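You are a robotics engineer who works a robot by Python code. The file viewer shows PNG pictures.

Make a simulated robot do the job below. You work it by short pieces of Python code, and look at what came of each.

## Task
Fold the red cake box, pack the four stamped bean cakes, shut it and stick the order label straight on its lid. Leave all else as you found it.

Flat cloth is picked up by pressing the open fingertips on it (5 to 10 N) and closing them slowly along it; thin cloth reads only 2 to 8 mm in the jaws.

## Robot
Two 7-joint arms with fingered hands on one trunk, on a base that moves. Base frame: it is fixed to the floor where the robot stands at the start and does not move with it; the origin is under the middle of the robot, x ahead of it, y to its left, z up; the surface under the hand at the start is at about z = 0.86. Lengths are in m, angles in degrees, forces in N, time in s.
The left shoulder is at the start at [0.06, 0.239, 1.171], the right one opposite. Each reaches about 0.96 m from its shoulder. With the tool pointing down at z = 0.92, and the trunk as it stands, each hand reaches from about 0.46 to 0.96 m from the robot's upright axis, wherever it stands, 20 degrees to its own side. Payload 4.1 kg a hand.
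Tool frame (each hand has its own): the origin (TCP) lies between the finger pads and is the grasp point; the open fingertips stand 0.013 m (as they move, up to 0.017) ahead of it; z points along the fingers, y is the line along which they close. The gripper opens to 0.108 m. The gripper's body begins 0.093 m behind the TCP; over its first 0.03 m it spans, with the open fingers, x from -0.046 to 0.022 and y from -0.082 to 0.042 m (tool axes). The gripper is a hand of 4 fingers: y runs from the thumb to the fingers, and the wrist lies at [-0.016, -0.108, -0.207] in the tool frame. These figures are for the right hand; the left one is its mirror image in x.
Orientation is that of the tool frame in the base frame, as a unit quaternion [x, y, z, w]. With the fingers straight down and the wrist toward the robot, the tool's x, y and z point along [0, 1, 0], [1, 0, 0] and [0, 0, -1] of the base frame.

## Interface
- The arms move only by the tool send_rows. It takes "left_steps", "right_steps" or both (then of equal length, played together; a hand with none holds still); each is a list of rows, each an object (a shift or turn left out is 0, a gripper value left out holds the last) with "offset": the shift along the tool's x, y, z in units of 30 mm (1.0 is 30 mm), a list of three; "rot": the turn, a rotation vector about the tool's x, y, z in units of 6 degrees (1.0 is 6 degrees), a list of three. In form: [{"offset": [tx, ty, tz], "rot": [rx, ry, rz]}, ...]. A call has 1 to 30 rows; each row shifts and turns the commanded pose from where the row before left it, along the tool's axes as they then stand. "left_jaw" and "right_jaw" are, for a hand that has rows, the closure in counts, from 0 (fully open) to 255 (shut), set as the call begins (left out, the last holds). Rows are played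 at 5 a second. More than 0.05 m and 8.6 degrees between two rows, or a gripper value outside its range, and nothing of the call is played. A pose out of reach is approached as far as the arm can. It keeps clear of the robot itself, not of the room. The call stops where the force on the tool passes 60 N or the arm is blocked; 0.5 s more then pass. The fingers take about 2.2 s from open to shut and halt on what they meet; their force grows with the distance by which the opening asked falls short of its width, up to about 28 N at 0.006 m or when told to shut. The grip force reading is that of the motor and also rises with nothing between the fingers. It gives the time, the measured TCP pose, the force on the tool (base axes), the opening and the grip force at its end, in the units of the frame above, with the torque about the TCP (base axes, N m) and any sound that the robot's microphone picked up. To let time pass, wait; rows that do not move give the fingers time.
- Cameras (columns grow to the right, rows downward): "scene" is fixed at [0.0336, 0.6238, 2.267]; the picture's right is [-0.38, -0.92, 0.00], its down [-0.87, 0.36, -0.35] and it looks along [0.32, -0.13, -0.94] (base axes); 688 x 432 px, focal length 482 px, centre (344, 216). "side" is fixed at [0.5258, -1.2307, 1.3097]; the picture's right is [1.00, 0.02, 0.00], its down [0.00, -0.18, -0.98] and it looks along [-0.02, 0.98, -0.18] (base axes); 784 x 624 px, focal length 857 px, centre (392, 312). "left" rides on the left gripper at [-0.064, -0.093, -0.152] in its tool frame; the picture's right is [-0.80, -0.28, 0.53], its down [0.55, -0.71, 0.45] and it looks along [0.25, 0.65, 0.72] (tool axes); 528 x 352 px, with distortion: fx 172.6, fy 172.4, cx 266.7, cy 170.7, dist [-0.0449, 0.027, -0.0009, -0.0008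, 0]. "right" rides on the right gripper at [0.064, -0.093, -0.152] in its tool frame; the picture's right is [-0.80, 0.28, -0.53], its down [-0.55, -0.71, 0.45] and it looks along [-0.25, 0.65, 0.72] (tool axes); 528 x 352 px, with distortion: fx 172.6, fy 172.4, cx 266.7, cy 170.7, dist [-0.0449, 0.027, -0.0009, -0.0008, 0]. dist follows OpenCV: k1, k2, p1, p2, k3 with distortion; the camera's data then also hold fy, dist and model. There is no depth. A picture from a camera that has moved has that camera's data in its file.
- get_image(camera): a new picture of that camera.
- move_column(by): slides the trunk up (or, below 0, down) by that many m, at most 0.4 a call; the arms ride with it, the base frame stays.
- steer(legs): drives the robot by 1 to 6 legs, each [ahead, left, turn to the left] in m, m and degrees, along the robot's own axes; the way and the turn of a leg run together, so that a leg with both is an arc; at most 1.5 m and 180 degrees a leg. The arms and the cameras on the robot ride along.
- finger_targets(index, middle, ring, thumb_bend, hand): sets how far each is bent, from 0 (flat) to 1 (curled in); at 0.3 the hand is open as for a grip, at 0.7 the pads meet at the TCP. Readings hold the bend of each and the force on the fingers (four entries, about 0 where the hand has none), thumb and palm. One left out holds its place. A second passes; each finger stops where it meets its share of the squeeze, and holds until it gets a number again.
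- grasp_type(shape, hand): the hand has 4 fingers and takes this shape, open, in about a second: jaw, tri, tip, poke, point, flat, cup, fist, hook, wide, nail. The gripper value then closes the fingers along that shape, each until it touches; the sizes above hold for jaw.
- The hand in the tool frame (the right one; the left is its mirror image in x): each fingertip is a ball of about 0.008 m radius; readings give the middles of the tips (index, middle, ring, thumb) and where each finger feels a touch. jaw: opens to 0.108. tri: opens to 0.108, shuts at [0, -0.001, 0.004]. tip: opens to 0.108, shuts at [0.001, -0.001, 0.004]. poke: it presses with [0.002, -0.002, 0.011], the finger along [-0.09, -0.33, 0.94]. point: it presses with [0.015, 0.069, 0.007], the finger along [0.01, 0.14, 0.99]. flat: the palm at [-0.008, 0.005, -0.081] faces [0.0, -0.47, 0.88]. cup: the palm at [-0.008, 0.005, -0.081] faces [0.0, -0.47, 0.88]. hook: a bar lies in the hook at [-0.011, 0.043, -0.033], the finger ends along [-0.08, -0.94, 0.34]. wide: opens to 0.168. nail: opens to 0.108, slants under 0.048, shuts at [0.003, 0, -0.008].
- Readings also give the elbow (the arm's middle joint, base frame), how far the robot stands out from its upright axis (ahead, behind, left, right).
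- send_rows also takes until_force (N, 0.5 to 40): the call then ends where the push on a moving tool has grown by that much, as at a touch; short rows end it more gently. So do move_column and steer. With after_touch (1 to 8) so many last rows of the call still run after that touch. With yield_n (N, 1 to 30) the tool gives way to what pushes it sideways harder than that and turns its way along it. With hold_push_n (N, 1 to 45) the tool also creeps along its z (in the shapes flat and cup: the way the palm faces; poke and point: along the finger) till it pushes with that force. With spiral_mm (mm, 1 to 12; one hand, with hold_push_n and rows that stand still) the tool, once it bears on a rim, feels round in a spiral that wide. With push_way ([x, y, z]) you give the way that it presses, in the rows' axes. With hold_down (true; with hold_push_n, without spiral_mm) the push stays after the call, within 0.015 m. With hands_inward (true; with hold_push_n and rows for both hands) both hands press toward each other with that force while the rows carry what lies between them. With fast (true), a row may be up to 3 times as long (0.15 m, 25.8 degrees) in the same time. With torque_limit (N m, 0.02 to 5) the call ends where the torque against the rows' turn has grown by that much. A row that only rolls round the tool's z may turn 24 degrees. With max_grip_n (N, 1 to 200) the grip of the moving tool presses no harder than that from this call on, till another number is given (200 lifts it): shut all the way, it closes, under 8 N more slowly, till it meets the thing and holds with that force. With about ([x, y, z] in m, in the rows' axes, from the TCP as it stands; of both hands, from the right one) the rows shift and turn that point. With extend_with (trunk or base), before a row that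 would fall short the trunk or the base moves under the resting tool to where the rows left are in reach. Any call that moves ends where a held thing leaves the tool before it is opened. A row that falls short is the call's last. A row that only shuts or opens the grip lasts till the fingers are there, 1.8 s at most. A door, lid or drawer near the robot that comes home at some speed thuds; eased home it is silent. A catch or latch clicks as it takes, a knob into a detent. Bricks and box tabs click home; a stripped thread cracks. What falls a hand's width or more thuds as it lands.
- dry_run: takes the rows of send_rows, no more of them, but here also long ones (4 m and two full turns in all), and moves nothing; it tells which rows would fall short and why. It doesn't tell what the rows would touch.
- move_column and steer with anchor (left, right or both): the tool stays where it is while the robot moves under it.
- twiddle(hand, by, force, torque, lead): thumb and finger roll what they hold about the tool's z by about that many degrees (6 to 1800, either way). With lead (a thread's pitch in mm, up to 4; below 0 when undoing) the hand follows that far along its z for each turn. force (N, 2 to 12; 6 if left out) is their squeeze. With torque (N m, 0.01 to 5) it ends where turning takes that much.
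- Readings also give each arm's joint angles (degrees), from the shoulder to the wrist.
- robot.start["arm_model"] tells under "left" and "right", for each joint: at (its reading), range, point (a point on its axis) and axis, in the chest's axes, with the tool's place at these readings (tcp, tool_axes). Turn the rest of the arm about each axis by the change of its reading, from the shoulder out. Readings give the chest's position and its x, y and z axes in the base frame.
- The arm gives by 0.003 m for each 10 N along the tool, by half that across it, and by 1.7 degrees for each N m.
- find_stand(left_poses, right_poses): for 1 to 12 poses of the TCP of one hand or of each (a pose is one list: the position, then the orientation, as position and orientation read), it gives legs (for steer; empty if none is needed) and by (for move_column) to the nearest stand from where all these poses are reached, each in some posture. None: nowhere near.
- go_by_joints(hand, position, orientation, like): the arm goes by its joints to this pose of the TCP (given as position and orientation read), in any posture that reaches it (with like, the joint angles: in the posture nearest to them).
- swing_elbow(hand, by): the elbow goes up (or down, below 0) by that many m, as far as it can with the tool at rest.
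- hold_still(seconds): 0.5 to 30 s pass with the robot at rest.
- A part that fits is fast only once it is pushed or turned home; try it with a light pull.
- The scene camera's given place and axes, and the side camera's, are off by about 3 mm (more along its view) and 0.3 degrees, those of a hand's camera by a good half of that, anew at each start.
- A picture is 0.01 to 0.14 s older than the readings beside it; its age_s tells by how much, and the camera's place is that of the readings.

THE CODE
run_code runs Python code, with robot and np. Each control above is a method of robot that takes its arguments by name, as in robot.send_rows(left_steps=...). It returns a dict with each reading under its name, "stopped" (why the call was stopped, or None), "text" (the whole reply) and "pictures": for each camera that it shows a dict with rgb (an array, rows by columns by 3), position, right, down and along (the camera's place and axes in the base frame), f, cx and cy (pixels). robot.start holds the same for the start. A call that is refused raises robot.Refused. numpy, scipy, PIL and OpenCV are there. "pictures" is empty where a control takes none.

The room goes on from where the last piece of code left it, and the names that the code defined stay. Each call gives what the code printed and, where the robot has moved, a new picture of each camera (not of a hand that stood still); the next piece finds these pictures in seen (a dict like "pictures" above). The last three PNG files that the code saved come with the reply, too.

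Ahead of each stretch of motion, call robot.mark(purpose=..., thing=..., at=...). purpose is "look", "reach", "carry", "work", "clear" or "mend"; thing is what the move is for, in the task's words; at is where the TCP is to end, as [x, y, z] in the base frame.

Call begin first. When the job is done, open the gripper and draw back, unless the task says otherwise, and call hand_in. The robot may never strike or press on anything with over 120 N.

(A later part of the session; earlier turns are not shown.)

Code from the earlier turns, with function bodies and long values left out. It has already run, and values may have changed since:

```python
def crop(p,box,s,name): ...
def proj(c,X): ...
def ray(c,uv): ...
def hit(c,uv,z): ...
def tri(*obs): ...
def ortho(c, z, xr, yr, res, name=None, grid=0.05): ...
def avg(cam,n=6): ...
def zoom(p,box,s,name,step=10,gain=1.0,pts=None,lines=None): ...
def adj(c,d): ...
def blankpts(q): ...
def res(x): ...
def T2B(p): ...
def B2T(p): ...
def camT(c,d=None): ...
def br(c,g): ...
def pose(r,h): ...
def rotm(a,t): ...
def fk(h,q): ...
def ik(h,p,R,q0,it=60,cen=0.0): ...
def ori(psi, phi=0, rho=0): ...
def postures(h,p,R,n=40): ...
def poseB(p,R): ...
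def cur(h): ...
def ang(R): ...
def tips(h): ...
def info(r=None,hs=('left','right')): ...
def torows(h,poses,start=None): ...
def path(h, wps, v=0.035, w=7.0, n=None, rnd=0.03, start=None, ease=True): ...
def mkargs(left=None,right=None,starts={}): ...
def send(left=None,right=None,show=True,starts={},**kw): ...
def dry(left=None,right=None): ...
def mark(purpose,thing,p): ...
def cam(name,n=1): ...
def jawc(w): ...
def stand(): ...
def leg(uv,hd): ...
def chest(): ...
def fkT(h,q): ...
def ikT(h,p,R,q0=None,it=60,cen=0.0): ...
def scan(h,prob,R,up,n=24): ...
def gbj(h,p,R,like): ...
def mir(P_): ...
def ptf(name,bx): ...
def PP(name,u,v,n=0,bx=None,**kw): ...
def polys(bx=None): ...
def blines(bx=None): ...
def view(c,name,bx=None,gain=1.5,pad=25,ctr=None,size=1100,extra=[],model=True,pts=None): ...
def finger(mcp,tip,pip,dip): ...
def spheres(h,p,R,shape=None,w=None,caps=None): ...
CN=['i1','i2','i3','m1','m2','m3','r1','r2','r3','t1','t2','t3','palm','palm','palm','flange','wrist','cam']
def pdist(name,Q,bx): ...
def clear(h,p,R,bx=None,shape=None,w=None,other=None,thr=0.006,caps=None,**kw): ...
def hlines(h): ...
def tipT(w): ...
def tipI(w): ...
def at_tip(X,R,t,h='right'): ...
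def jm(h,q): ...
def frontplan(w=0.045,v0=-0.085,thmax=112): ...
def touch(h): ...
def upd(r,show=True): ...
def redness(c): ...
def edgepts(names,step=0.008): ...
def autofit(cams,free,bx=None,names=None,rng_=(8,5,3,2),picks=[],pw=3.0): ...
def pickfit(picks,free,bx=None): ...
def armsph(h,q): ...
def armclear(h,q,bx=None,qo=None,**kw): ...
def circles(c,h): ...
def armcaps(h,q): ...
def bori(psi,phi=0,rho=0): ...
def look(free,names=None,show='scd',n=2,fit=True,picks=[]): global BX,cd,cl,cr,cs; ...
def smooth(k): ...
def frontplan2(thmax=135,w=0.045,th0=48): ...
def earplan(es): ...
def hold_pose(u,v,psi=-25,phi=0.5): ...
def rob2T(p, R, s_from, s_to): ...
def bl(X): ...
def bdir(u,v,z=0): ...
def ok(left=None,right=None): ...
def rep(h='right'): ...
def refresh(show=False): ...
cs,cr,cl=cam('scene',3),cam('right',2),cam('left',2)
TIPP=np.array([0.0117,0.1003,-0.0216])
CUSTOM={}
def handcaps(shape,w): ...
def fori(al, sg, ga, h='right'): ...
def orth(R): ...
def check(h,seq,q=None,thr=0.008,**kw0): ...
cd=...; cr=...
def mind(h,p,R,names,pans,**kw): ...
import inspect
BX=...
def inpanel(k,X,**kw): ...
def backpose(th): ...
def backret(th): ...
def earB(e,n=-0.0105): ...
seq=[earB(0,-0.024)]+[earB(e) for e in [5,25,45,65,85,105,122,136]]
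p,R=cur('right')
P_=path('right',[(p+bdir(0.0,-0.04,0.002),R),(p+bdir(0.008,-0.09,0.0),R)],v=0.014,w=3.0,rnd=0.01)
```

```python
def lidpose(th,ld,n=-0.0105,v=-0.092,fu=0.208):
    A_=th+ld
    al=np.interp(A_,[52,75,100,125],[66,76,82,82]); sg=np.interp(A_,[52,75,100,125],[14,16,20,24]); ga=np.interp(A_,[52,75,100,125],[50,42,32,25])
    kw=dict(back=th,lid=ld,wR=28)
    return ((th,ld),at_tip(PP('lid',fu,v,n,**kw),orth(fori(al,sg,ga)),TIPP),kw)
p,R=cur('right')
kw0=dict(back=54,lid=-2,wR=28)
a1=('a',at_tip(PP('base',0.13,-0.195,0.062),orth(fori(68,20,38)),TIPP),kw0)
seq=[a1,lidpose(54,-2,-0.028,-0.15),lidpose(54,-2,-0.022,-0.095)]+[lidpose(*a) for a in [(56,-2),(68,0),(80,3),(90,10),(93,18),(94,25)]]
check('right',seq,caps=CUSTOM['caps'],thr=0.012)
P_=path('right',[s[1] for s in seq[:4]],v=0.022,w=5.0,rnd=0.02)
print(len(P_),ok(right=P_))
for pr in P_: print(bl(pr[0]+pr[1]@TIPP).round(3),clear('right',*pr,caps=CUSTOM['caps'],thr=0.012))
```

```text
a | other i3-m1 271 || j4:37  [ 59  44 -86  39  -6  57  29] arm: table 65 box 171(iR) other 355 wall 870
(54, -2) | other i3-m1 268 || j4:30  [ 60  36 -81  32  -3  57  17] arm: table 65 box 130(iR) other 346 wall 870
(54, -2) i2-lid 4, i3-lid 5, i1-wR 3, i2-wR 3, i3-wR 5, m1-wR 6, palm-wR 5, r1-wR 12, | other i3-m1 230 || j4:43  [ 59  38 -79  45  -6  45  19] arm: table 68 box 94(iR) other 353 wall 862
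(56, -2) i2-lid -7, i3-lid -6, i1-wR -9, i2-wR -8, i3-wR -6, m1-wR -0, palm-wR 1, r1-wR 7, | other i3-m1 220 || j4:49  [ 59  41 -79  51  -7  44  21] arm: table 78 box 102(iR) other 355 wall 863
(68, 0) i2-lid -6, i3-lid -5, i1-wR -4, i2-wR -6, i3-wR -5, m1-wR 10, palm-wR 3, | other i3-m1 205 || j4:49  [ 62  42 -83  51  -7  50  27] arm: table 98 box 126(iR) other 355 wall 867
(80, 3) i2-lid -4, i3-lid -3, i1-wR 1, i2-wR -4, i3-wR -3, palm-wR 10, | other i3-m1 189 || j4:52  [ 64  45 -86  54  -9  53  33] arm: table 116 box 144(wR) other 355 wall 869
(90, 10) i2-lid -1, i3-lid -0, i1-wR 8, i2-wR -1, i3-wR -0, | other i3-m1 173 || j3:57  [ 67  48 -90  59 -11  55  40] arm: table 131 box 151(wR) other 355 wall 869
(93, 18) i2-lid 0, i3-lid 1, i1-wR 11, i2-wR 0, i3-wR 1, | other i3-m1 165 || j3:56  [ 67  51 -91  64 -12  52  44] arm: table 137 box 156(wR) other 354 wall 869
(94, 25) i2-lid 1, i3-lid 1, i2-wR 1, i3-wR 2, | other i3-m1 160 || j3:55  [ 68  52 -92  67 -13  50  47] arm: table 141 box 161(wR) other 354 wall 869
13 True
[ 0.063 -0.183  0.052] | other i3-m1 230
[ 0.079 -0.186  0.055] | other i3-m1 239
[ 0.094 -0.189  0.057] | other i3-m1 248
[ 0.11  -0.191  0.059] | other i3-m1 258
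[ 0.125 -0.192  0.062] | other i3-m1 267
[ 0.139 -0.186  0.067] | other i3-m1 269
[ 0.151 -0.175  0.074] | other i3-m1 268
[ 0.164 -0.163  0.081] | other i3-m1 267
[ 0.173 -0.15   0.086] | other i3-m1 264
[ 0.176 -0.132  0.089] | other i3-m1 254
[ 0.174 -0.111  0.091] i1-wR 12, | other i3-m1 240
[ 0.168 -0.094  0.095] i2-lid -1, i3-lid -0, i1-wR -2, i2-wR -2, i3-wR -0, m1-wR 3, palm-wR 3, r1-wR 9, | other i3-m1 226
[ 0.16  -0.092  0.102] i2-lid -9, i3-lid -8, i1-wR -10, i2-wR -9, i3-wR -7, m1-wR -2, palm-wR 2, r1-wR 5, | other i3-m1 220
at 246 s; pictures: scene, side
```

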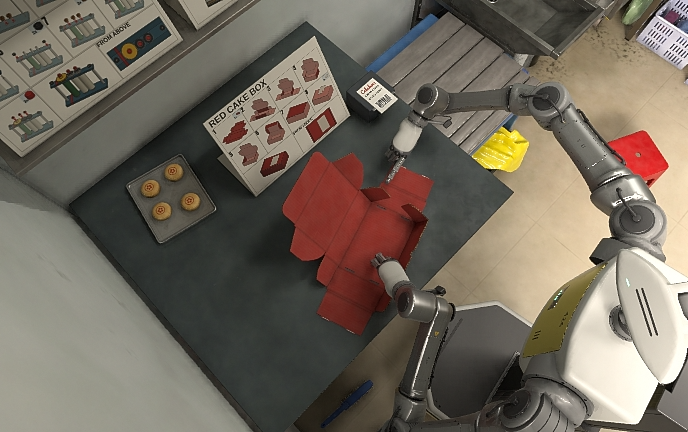

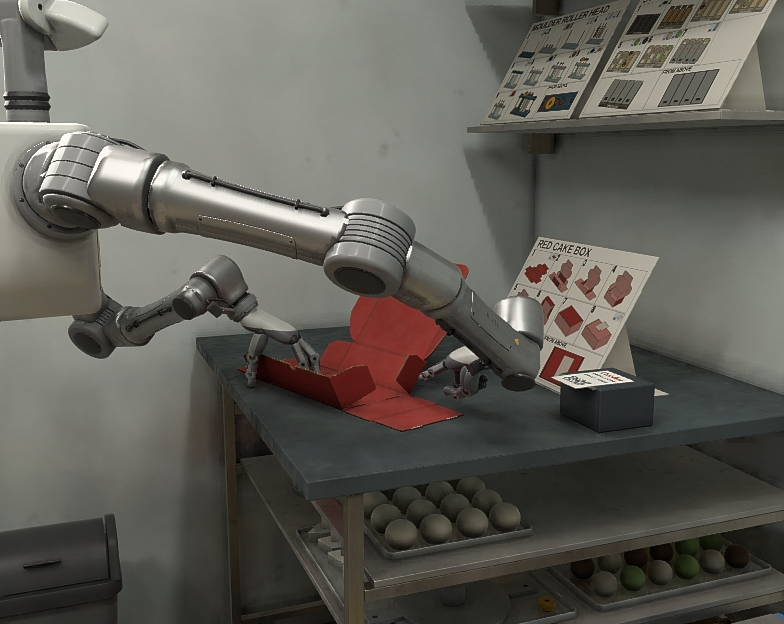

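```python
def lidpose(th,ld,n=-0.0105,v=-0.092,fu=0.208):
    A_=th+ld
    al=np.interp(A_,[52,75,100,125],[70,81,86,85]); sg=np.interp(A_,[52,75,100,125],[13,15,20,24]); ga=np.interp(A_,[52,75,100,125],[50,42,32,25])
    kw=dict(back=th,lid=ld,wR=28)
    return ((th,ld),at_tip(PP('lid',fu,v,n,**kw),orth(fori(al,sg,ga)),TIPP),kw)
seq=[a1,lidpose(54,-2,-0.028,-0.15),lidpose(54,-2,-0.024,-0.093)]+[lidpose(*a) for a in [(56,-2),(68,0),(80,3),(90,10),(93,18),(94,25)]]
P1=path('right',[s[1] for s in seq[:3]],v=0.024,w=5.0,rnd=0.02)
P2=path('right',[s[1] for s in seq[3:]],v=0.012,w=4.0,rnd=0.005,start=P1[-1])
print(len(P1),len(P2))
if ok(right=P1+P2):
    mark('reach','lid of the cake box',P1[-1][0])
    r=send(right=P1,show=False); print(r['stopped'])
    P2=path('right',[s[1] for s in seq[3:]],v=0.012,w=4.0,rnd=0.005)
    mark('work','lid of the cake box',P2[-1][0])
    r=send(right=P2,until_force=4)
    rep('right')
    BX['back']=93; BX['lid']=26
    look(['u','v','yaw','back','lid'],names=['base','sL','iL','iR','sR','back','lid','flap','wL','eBL'],n=1)
    view(cd,'d.png'); view(cs,'s.png')
```

```text
12 13
None
t 256.7 stopped: stopped in row 12 (right hand): the force on the tool changed by as much as was asked; the commanded pose now lies on the row's line, as far along as the tool got
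  > right joints allow a turn about the tool's z of: [230.0, -230.0]
  > stopped in row 12 (right hand): the force on the tool changed by as much as was asked; the commanded pose now lies on the row's line, as far along as the tool got
l p [-0.0901 -0.2091  0.8741] ang [-19.1   2.5   0.3] F [-1.  -0.3 20.3] w 0.1001 ff [0.0, 16.9, 0.0, 0.0, 2.8, 0.0] q [ 19  32 -52 131  10 -82  41] elb [-0.41  0.08  0.95]
r p [ 0.1738 -0.3911  0.9512] ang [115.8  19.3 -27.4] F [ 0.9  0.3 -1. ] w 0.0505 ff [1.6, 0.0, 0.0, 0.0, 0.0, 0.0] q [ 68  49 -92  60 -11  58  41] elb [-0.09 -0.73  1.2 ]
r tips [[0.0668, -0.0979, 0.1298], [0.08, -0.1588, 0.1175]] touch [[0.0576, -0.1138, 0.1337], None, None, None]
{'u': 0.0094, 'v': -0.2619, 'yaw': 16.8, 'back': 91.6, 'lid': 29.6} n 406 med 0.46
d.png box (213, 227, 484, 456) scale 4.0
s.png box (290, 139, 462, 360) scale 5.0
at 258 s; pictures: scene, right, side, d.png, s.png
```

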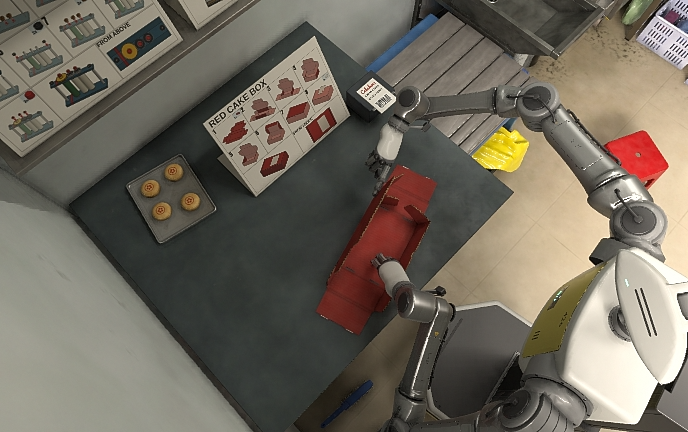

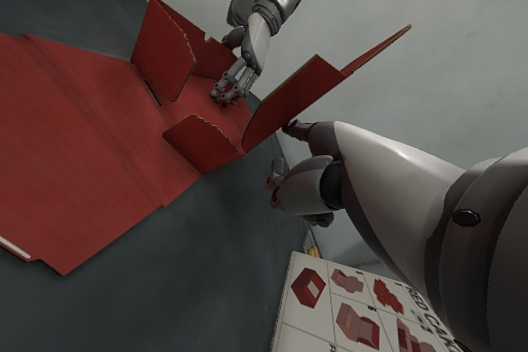

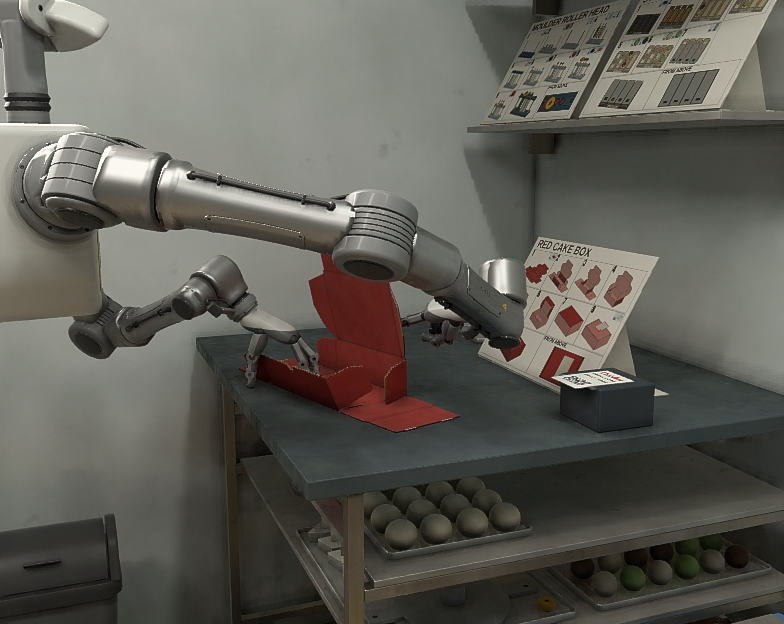

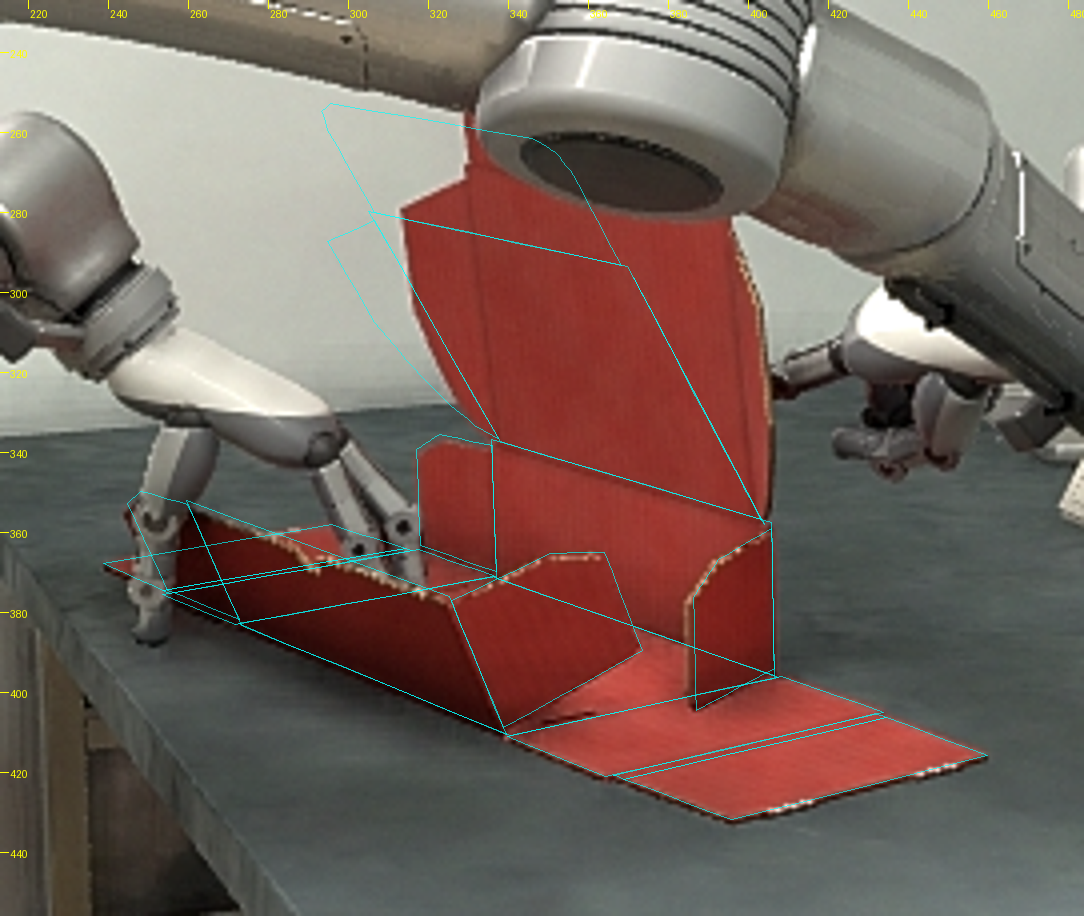

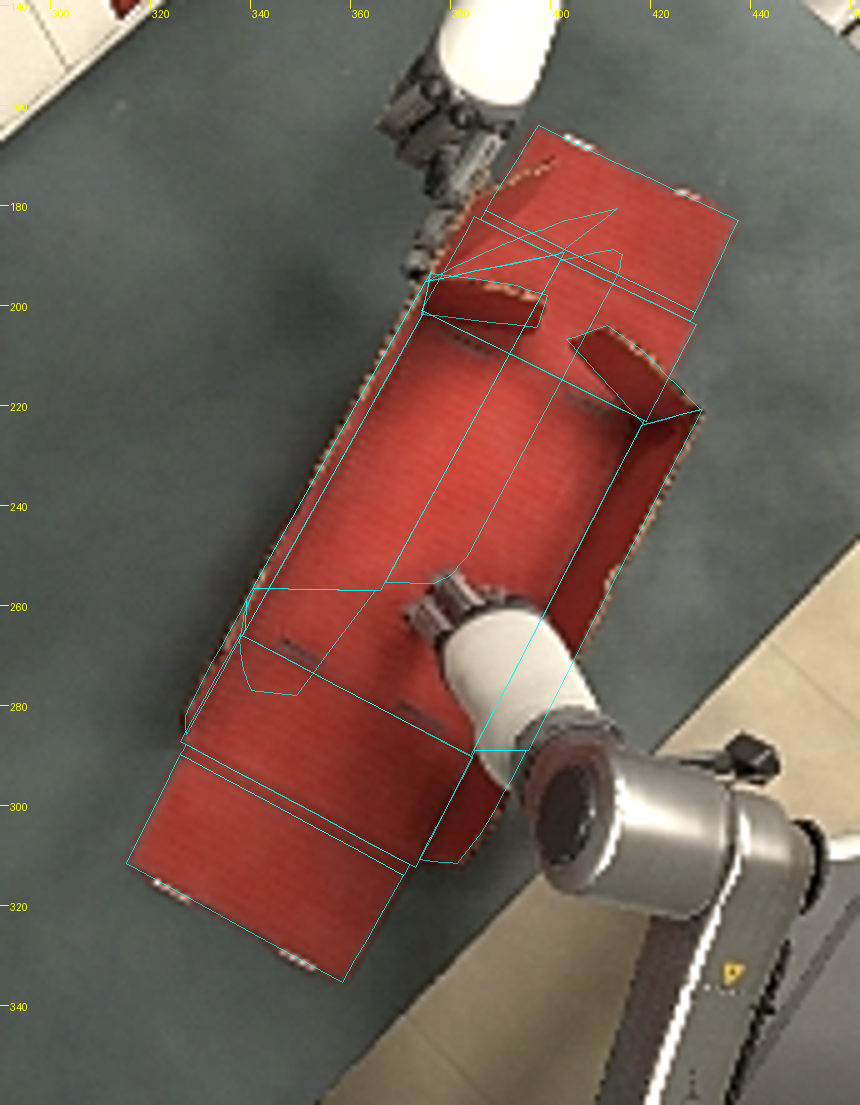

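```python
BX['back']=92; BX['lid']=8; BX['eBR']=66
look(['u','v','yaw','back','lid'],names=['base','sL','iL','iR','sR','back','lid','flap','wL','eBL'],n=1)
view(cd,'d.png'); view(cl,'l.png'); view(cr,'r.png')
print(inpanel('lid',tips('right')[0]).round(4), inpanel('lid',touch('right')[0]).round(4))
```

```text
{'u': 0.0087, 'v': -0.2629, 'yaw': 16.8, 'back': 90.7, 'lid': 8.4} n 520 med 0.41
d.png box (213, 210, 484, 457) scale 4.0
l.png box (0, 0, 402, 352) scale 2.5
r.png box (0, 0, 441, 302) scale 2.5
[ 0.2056 -0.0923 -0.0087] [ 0.2108 -0.1084 -0.0007]
at 260 s; pictures: d.png, l.png, r.png
```

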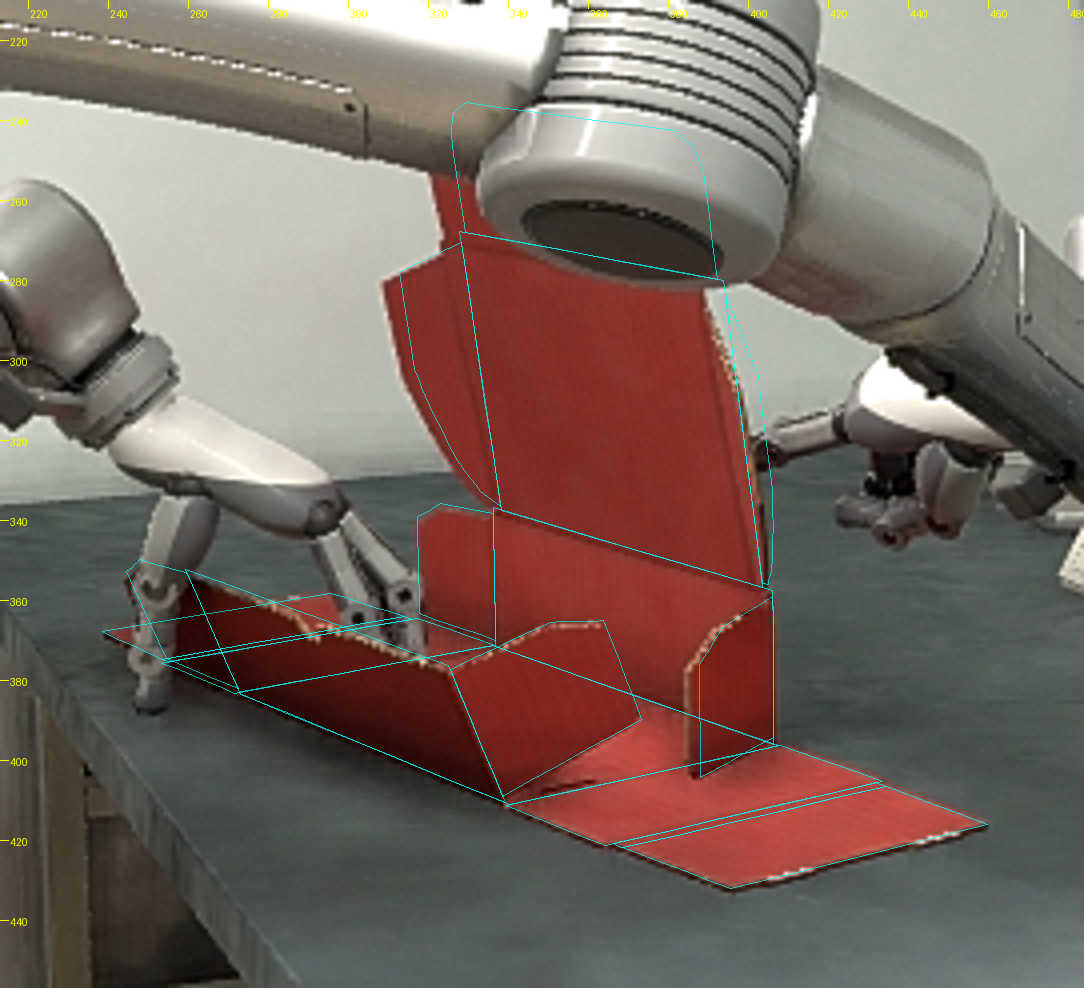

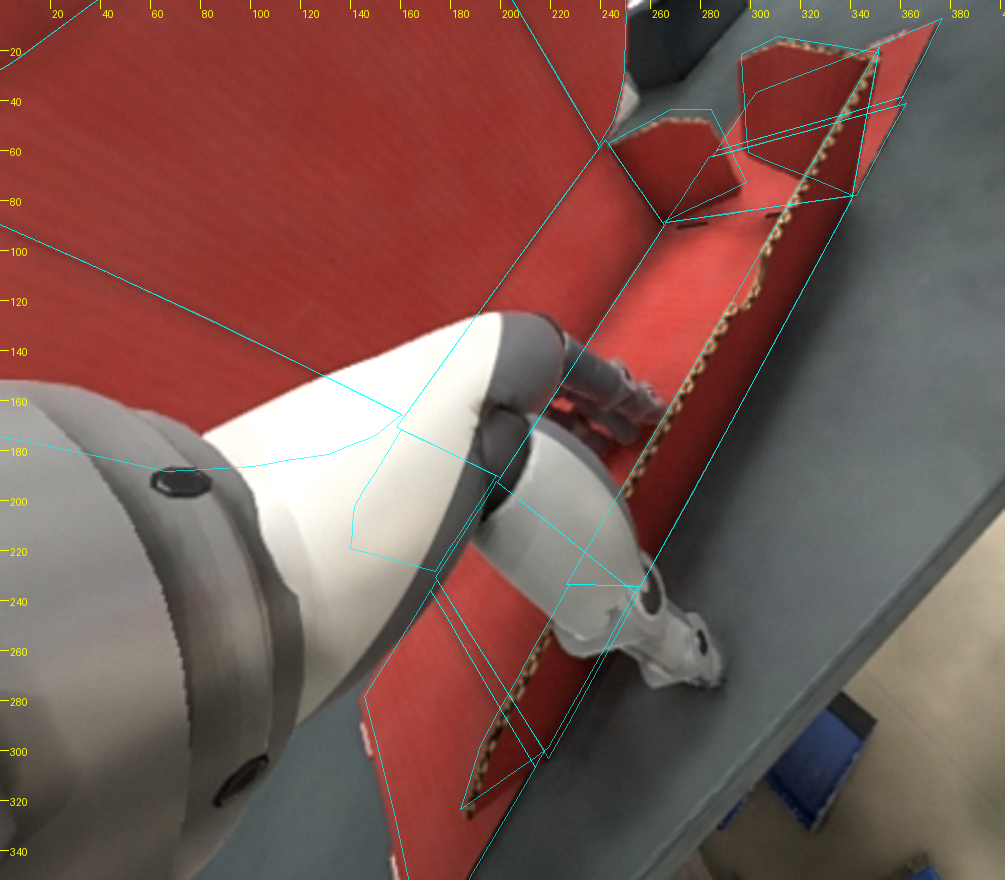

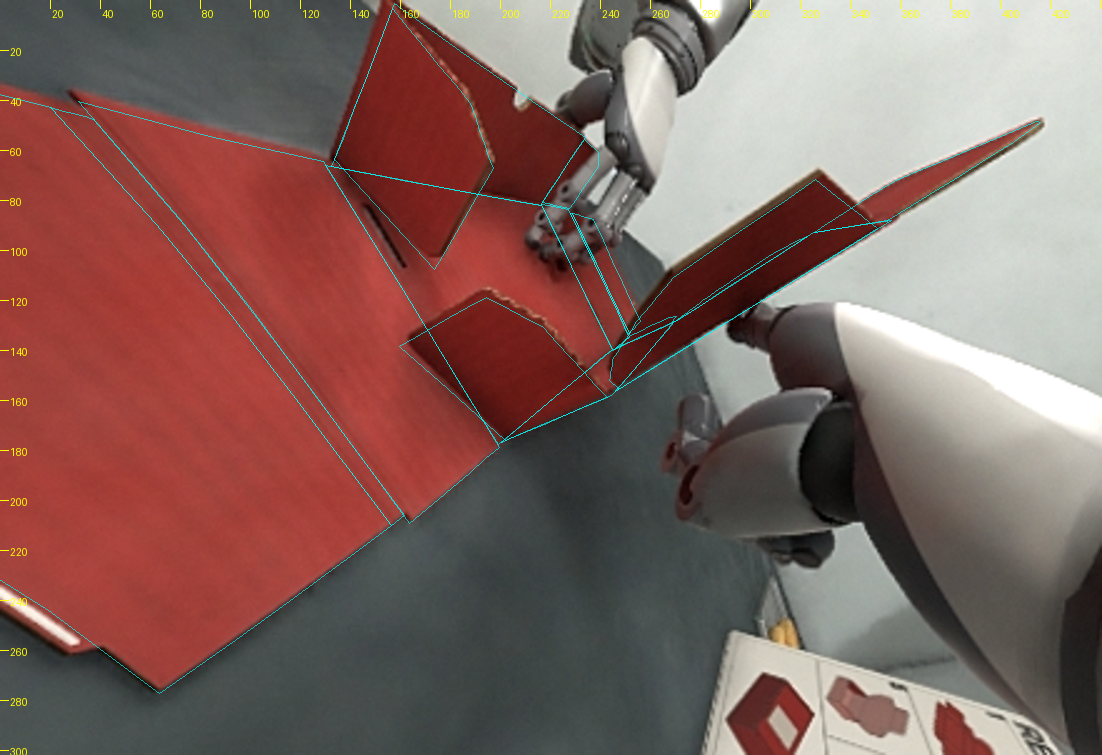

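```python
def lidpose2(th,ld,fu,n=-0.0095,v=-0.092):
    A_=th+ld
    al=np.interp(A_,[75,100,125],[84,88,87]); sg=np.interp(A_,[75,100,125],[15,19,22]); ga=np.interp(A_,[75,100,125],[38,31,27])
    kw=dict(back=th,lid=ld,wR=28)
    return ((th,ld),at_tip(PP('lid',fu,v,n,**kw),orth(fori(al,sg,ga)),TIPP),kw)
seq=[lidpose2(*a) for a in [(91.5,6,0.235),(91.5,8,0.262),(92,16,0.272),(92,28,0.272)]]
check('right',seq,caps=CUSTOM['caps'],thr=0.012)
P2=path('right',[s[1] for s in seq],v=0.012,w=4.0,rnd=0.01)
print(len(P2))
if ok(right=P2):
    mark('work','lid of the cake box',P2[-1][0])
    r=send(right=P2,until_force=4.5)
    rep('right')
    X=bl(tips('right')[0]); BX['back']=92; BX['lid']=np.degrees(np.arctan2(X[2]-0.0745,X[0]-0.074))+4.5-92; print(BX['lid'])
    look(['u','v','yaw','back','lid'],names=['base','sL','iL','iR','sR','back','lid','flap','wL','eBL'],n=1)
    view(cd,'d.png'); view(cs,'s.png')
```

```text
(91.5, 6) i2-lid -1, i3-lid 0, i1-wR 10, i2-wR -1, i3-wR 0, | other i3-m1 181 || j6:56  [ 68  49 -90  59 -10  59  39] arm: table 151 box 164(wR) other 354 wall 869
(91.5, 8) i2-lid -1, i3-lid 0, i1-wR 11, i2-wR -1, i3-wR 0, | other i3-palm 191 || j6:56  [ 70  52 -90  64 -11  59  42] arm: table 178 box 172(wR) other 354 wall 869
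(92, 16) i2-lid 0, i3-lid 0, i2-wR 0, i3-wR 1, | other i3-palm 182 || j3:56  [ 71  56 -91  71 -12  55  45] arm: table 189 box 178(wR) other 354 wall 869
(92, 28) i2-lid 1, i3-lid 0, i2-wR 1, i3-wR 2, | other i3-palm 167 || j3:56  [ 70  60 -91  77 -14  51  48] arm: table 187 box 181(wR) other 354 wall 869
10
t 267.1 stopped: None
  > right joints allow a turn about the tool's z of: [210.0, -240.0]
l p [-0.0914 -0.2091  0.8728] ang [-18.8   2.9   0.2] F [-6.1  0.  21.6] w 0.1009 ff [0.1, 18.1, 0.0, 0.0, 2.7, 0.0] q [ 19  32 -52 131  10 -82  41] elb [-0.41  0.08  0.95]
r p [ 0.1233 -0.4067  1.0011] ang [115.   19.1 -25.8] F [ 1.5  1.5 -0.6] w 0.0517 ff [1.9, 0.0, 0.0, 0.1, 0.0, 0.0] q [ 70  60 -91  78 -15  51  48] elb [-0.11 -0.79  1.25]
r tips [[0.0155, -0.0915, 0.1792], [0.0389, -0.1523, 0.1681]] touch [[0.0101, -0.0884, 0.1764], None, None, None]
31.692796706377862
{'u': 0.0099, 'v': -0.2624, 'yaw': 16.7, 'back': 91.5, 'lid': 26.9} n 515 med 0.35
d.png box (214, 224, 485, 457) scale 4.0
s.png box (290, 138, 462, 360) scale 5.0
at 268 s; pictures: scene, right, side, d.png, s.png
```

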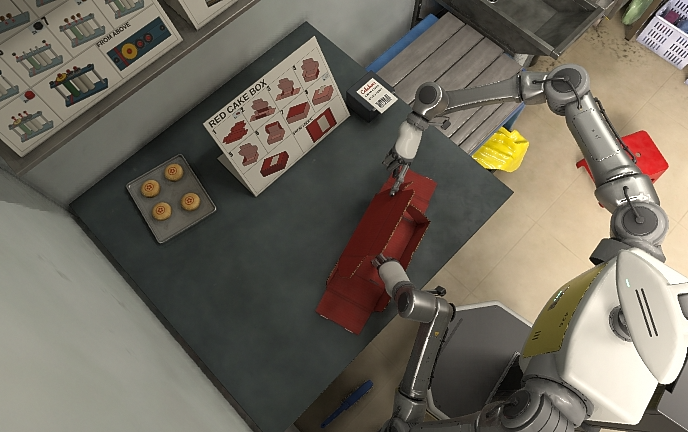

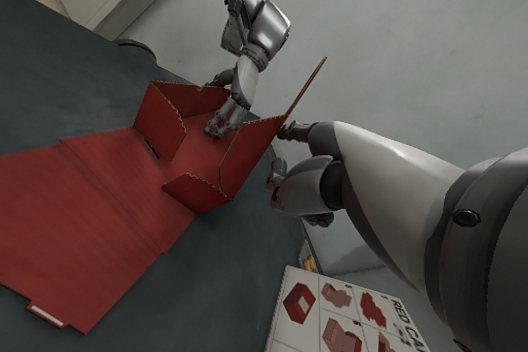

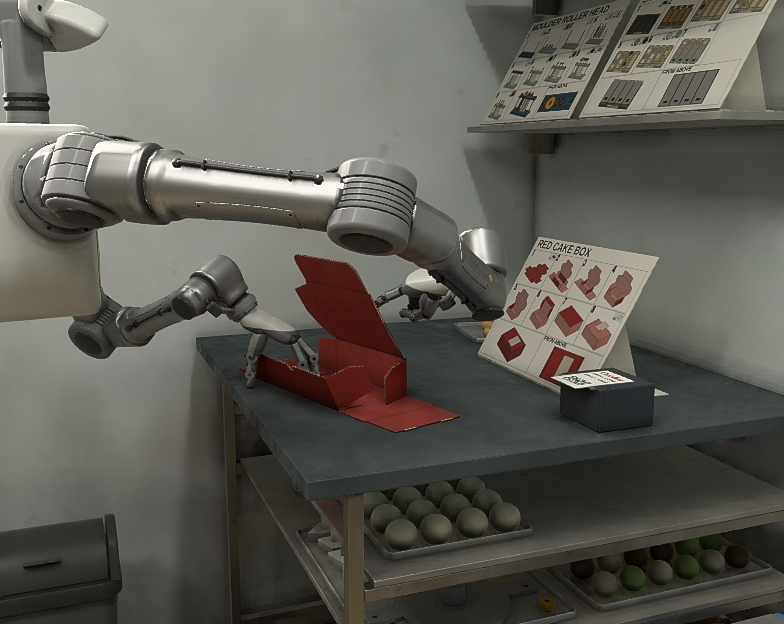

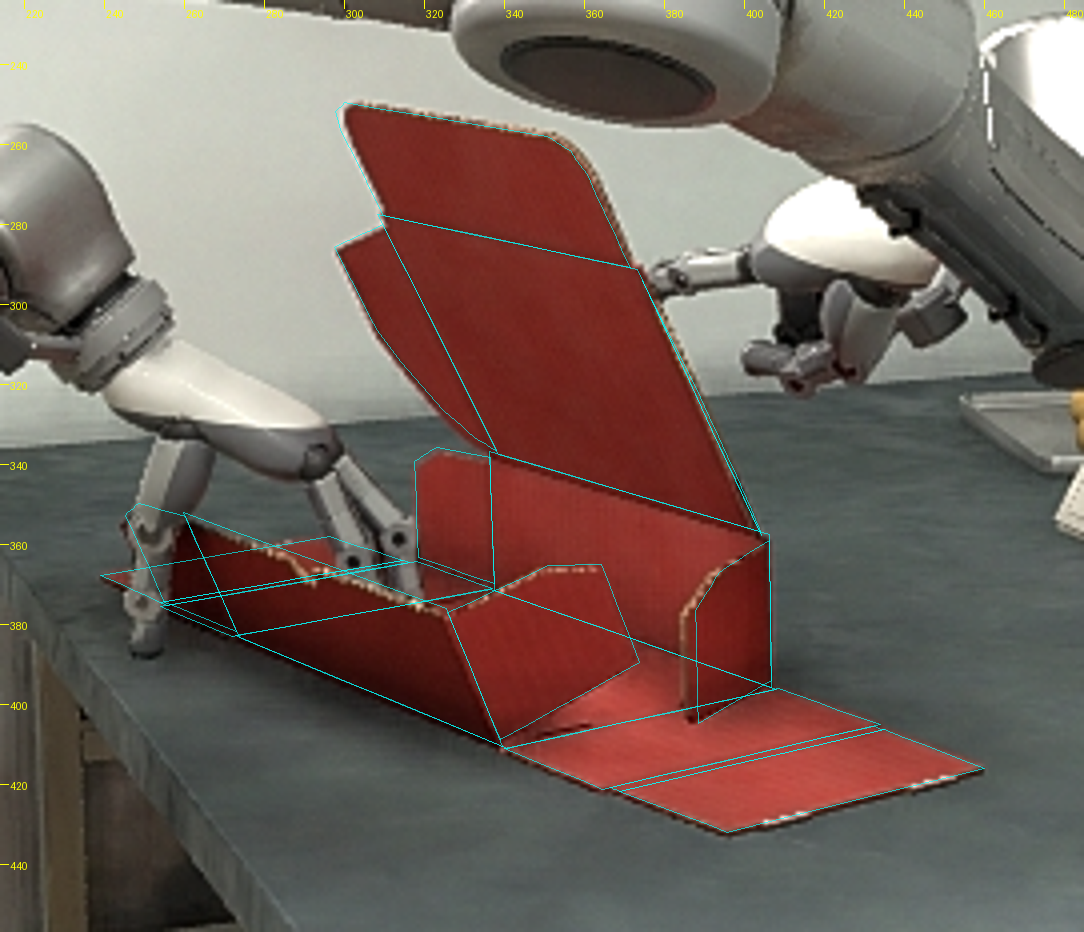

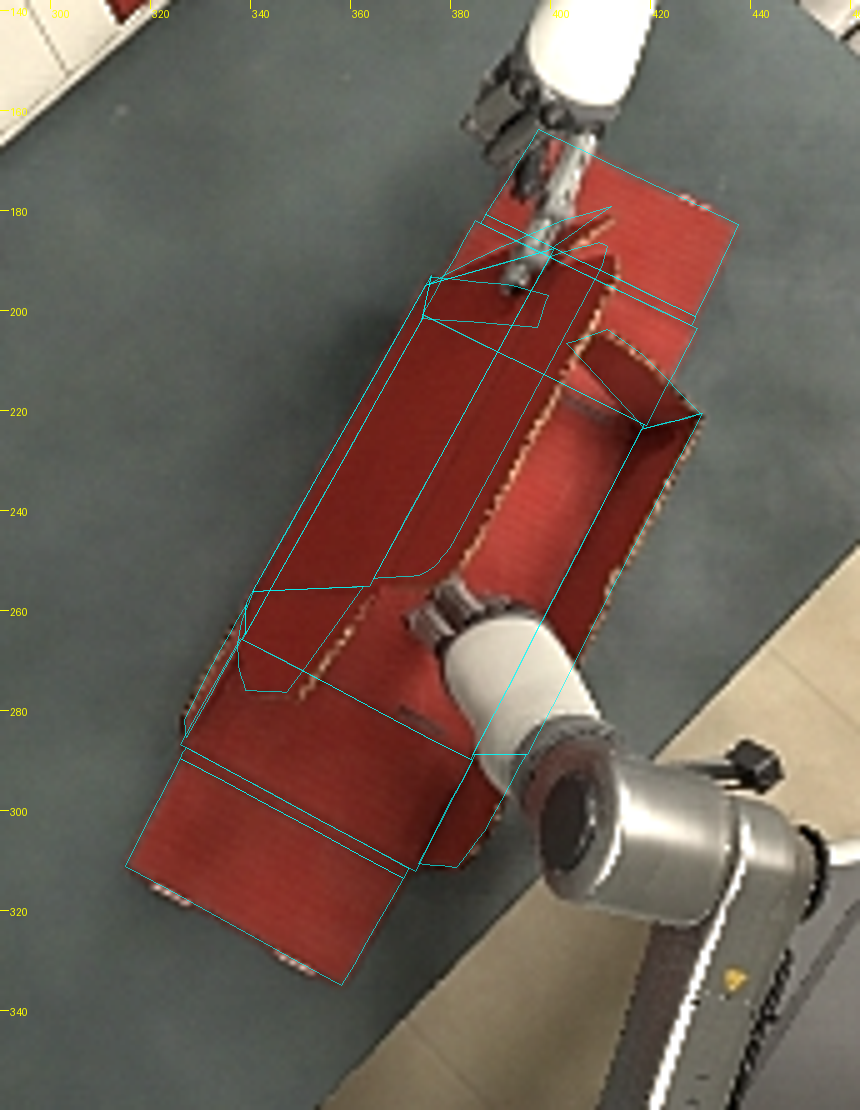

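```python
seq=[lidpose2(*a) for a in [(91.5,18,0.272),(88,10,0.270),(80,7,0.266)]]+[lidpose2(73,4,0.262,v=-0.10)]
check('right',seq,caps=CUSTOM['caps'],thr=0.012)
P2=path('right',[s[1] for s in seq],v=0.009,w=4.0,rnd=0.01)
print(len(P2))
if ok(right=P2):
    mark('clear','lid of the cake box',P2[-1][0])
    r=send(right=P2,until_force=4.5)
    rep('right')
    BX['back']=80; BX['lid']=8
    for i in range(2): look(['u','v','yaw','back','lid'],names=['base','sL','iL','iR','sR','back','lid','flap','wL','eBL'],n=1)
    view(cd,'d.png'); view(cs,'s.png')
```

```text
(91.5, 18) i2-lid 0, i3-lid 0, i2-wR 0, i3-wR 1, | other i3-palm 183 || j3:57  [ 70  56 -90  70 -13  55  46] arm: table 189 box 178(wR) other 354 wall 869
(88, 10) i2-lid -1, i3-lid 0, i1-wR 10, i2-wR -1, i3-wR 0, | other i3-palm 201 || j6:55  [ 71  51 -89  61 -11  60  43] arm: table 185 box 174(wR) other 354 wall 869
(80, 7) i2-lid -2, i3-lid -1, i1-wR 7, i2-wR -2, i3-wR -1, | other i3-m1 215 || j4:50  [ 70  46 -89  52  -9  63  39] arm: table 171 box 167(wR) other 354 wall 869
(73, 4) i2-lid 0, i3-lid -1, i1-wR 8, i2-wR -0, i3-wR -1, | other i3-m1 231 || j4:38  [ 69  40 -89  40  -6  68  34] arm: table 155 box 170(wR) other 354 wall 869
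15
t 275.6 stopped: None
  > right joints allow a turn about the tool's z of: [260.0, -220.0]
l p [-0.0912 -0.209   0.8727] ang [-19.1   2.5   0.3] F [-3.  -1.2 19.6] w 0.1009 ff [0.0, 17.6, 0.0, 0.1, 2.6, 0.0] q [ 19  32 -52 131  10 -82  41] elb [-0.41  0.08  0.95]
r p [ 0.2391 -0.3779  0.9963] ang [112.6  25.  -35.9] F [-0.1  0.5  0.1] w 0.0513 ff [0.0, 0.0, 0.1, 0.0, 0.0, 0.1] q [ 69  41 -88  40  -7  68  34] elb [-0.07 -0.68  1.19]
r tips [[0.1321, -0.1009, 0.1774], [0.1524, -0.1614, 0.1599]] touch []
{'u': 0.0092, 'v': -0.2617, 'yaw': 16.7, 'back': 73.2, 'lid': 13.4} n 460 med 0.65
{'u': 0.0091, 'v': -0.2615, 'yaw': 16.6, 'back': 73.9, 'lid': 12.4} n 455 med 0.62
d.png box (213, 209, 484, 456) scale 4.0
s.png box (289, 136, 462, 360) scale 5.0
at 278 s; pictures: scene, right, side, d.png, s.png
```

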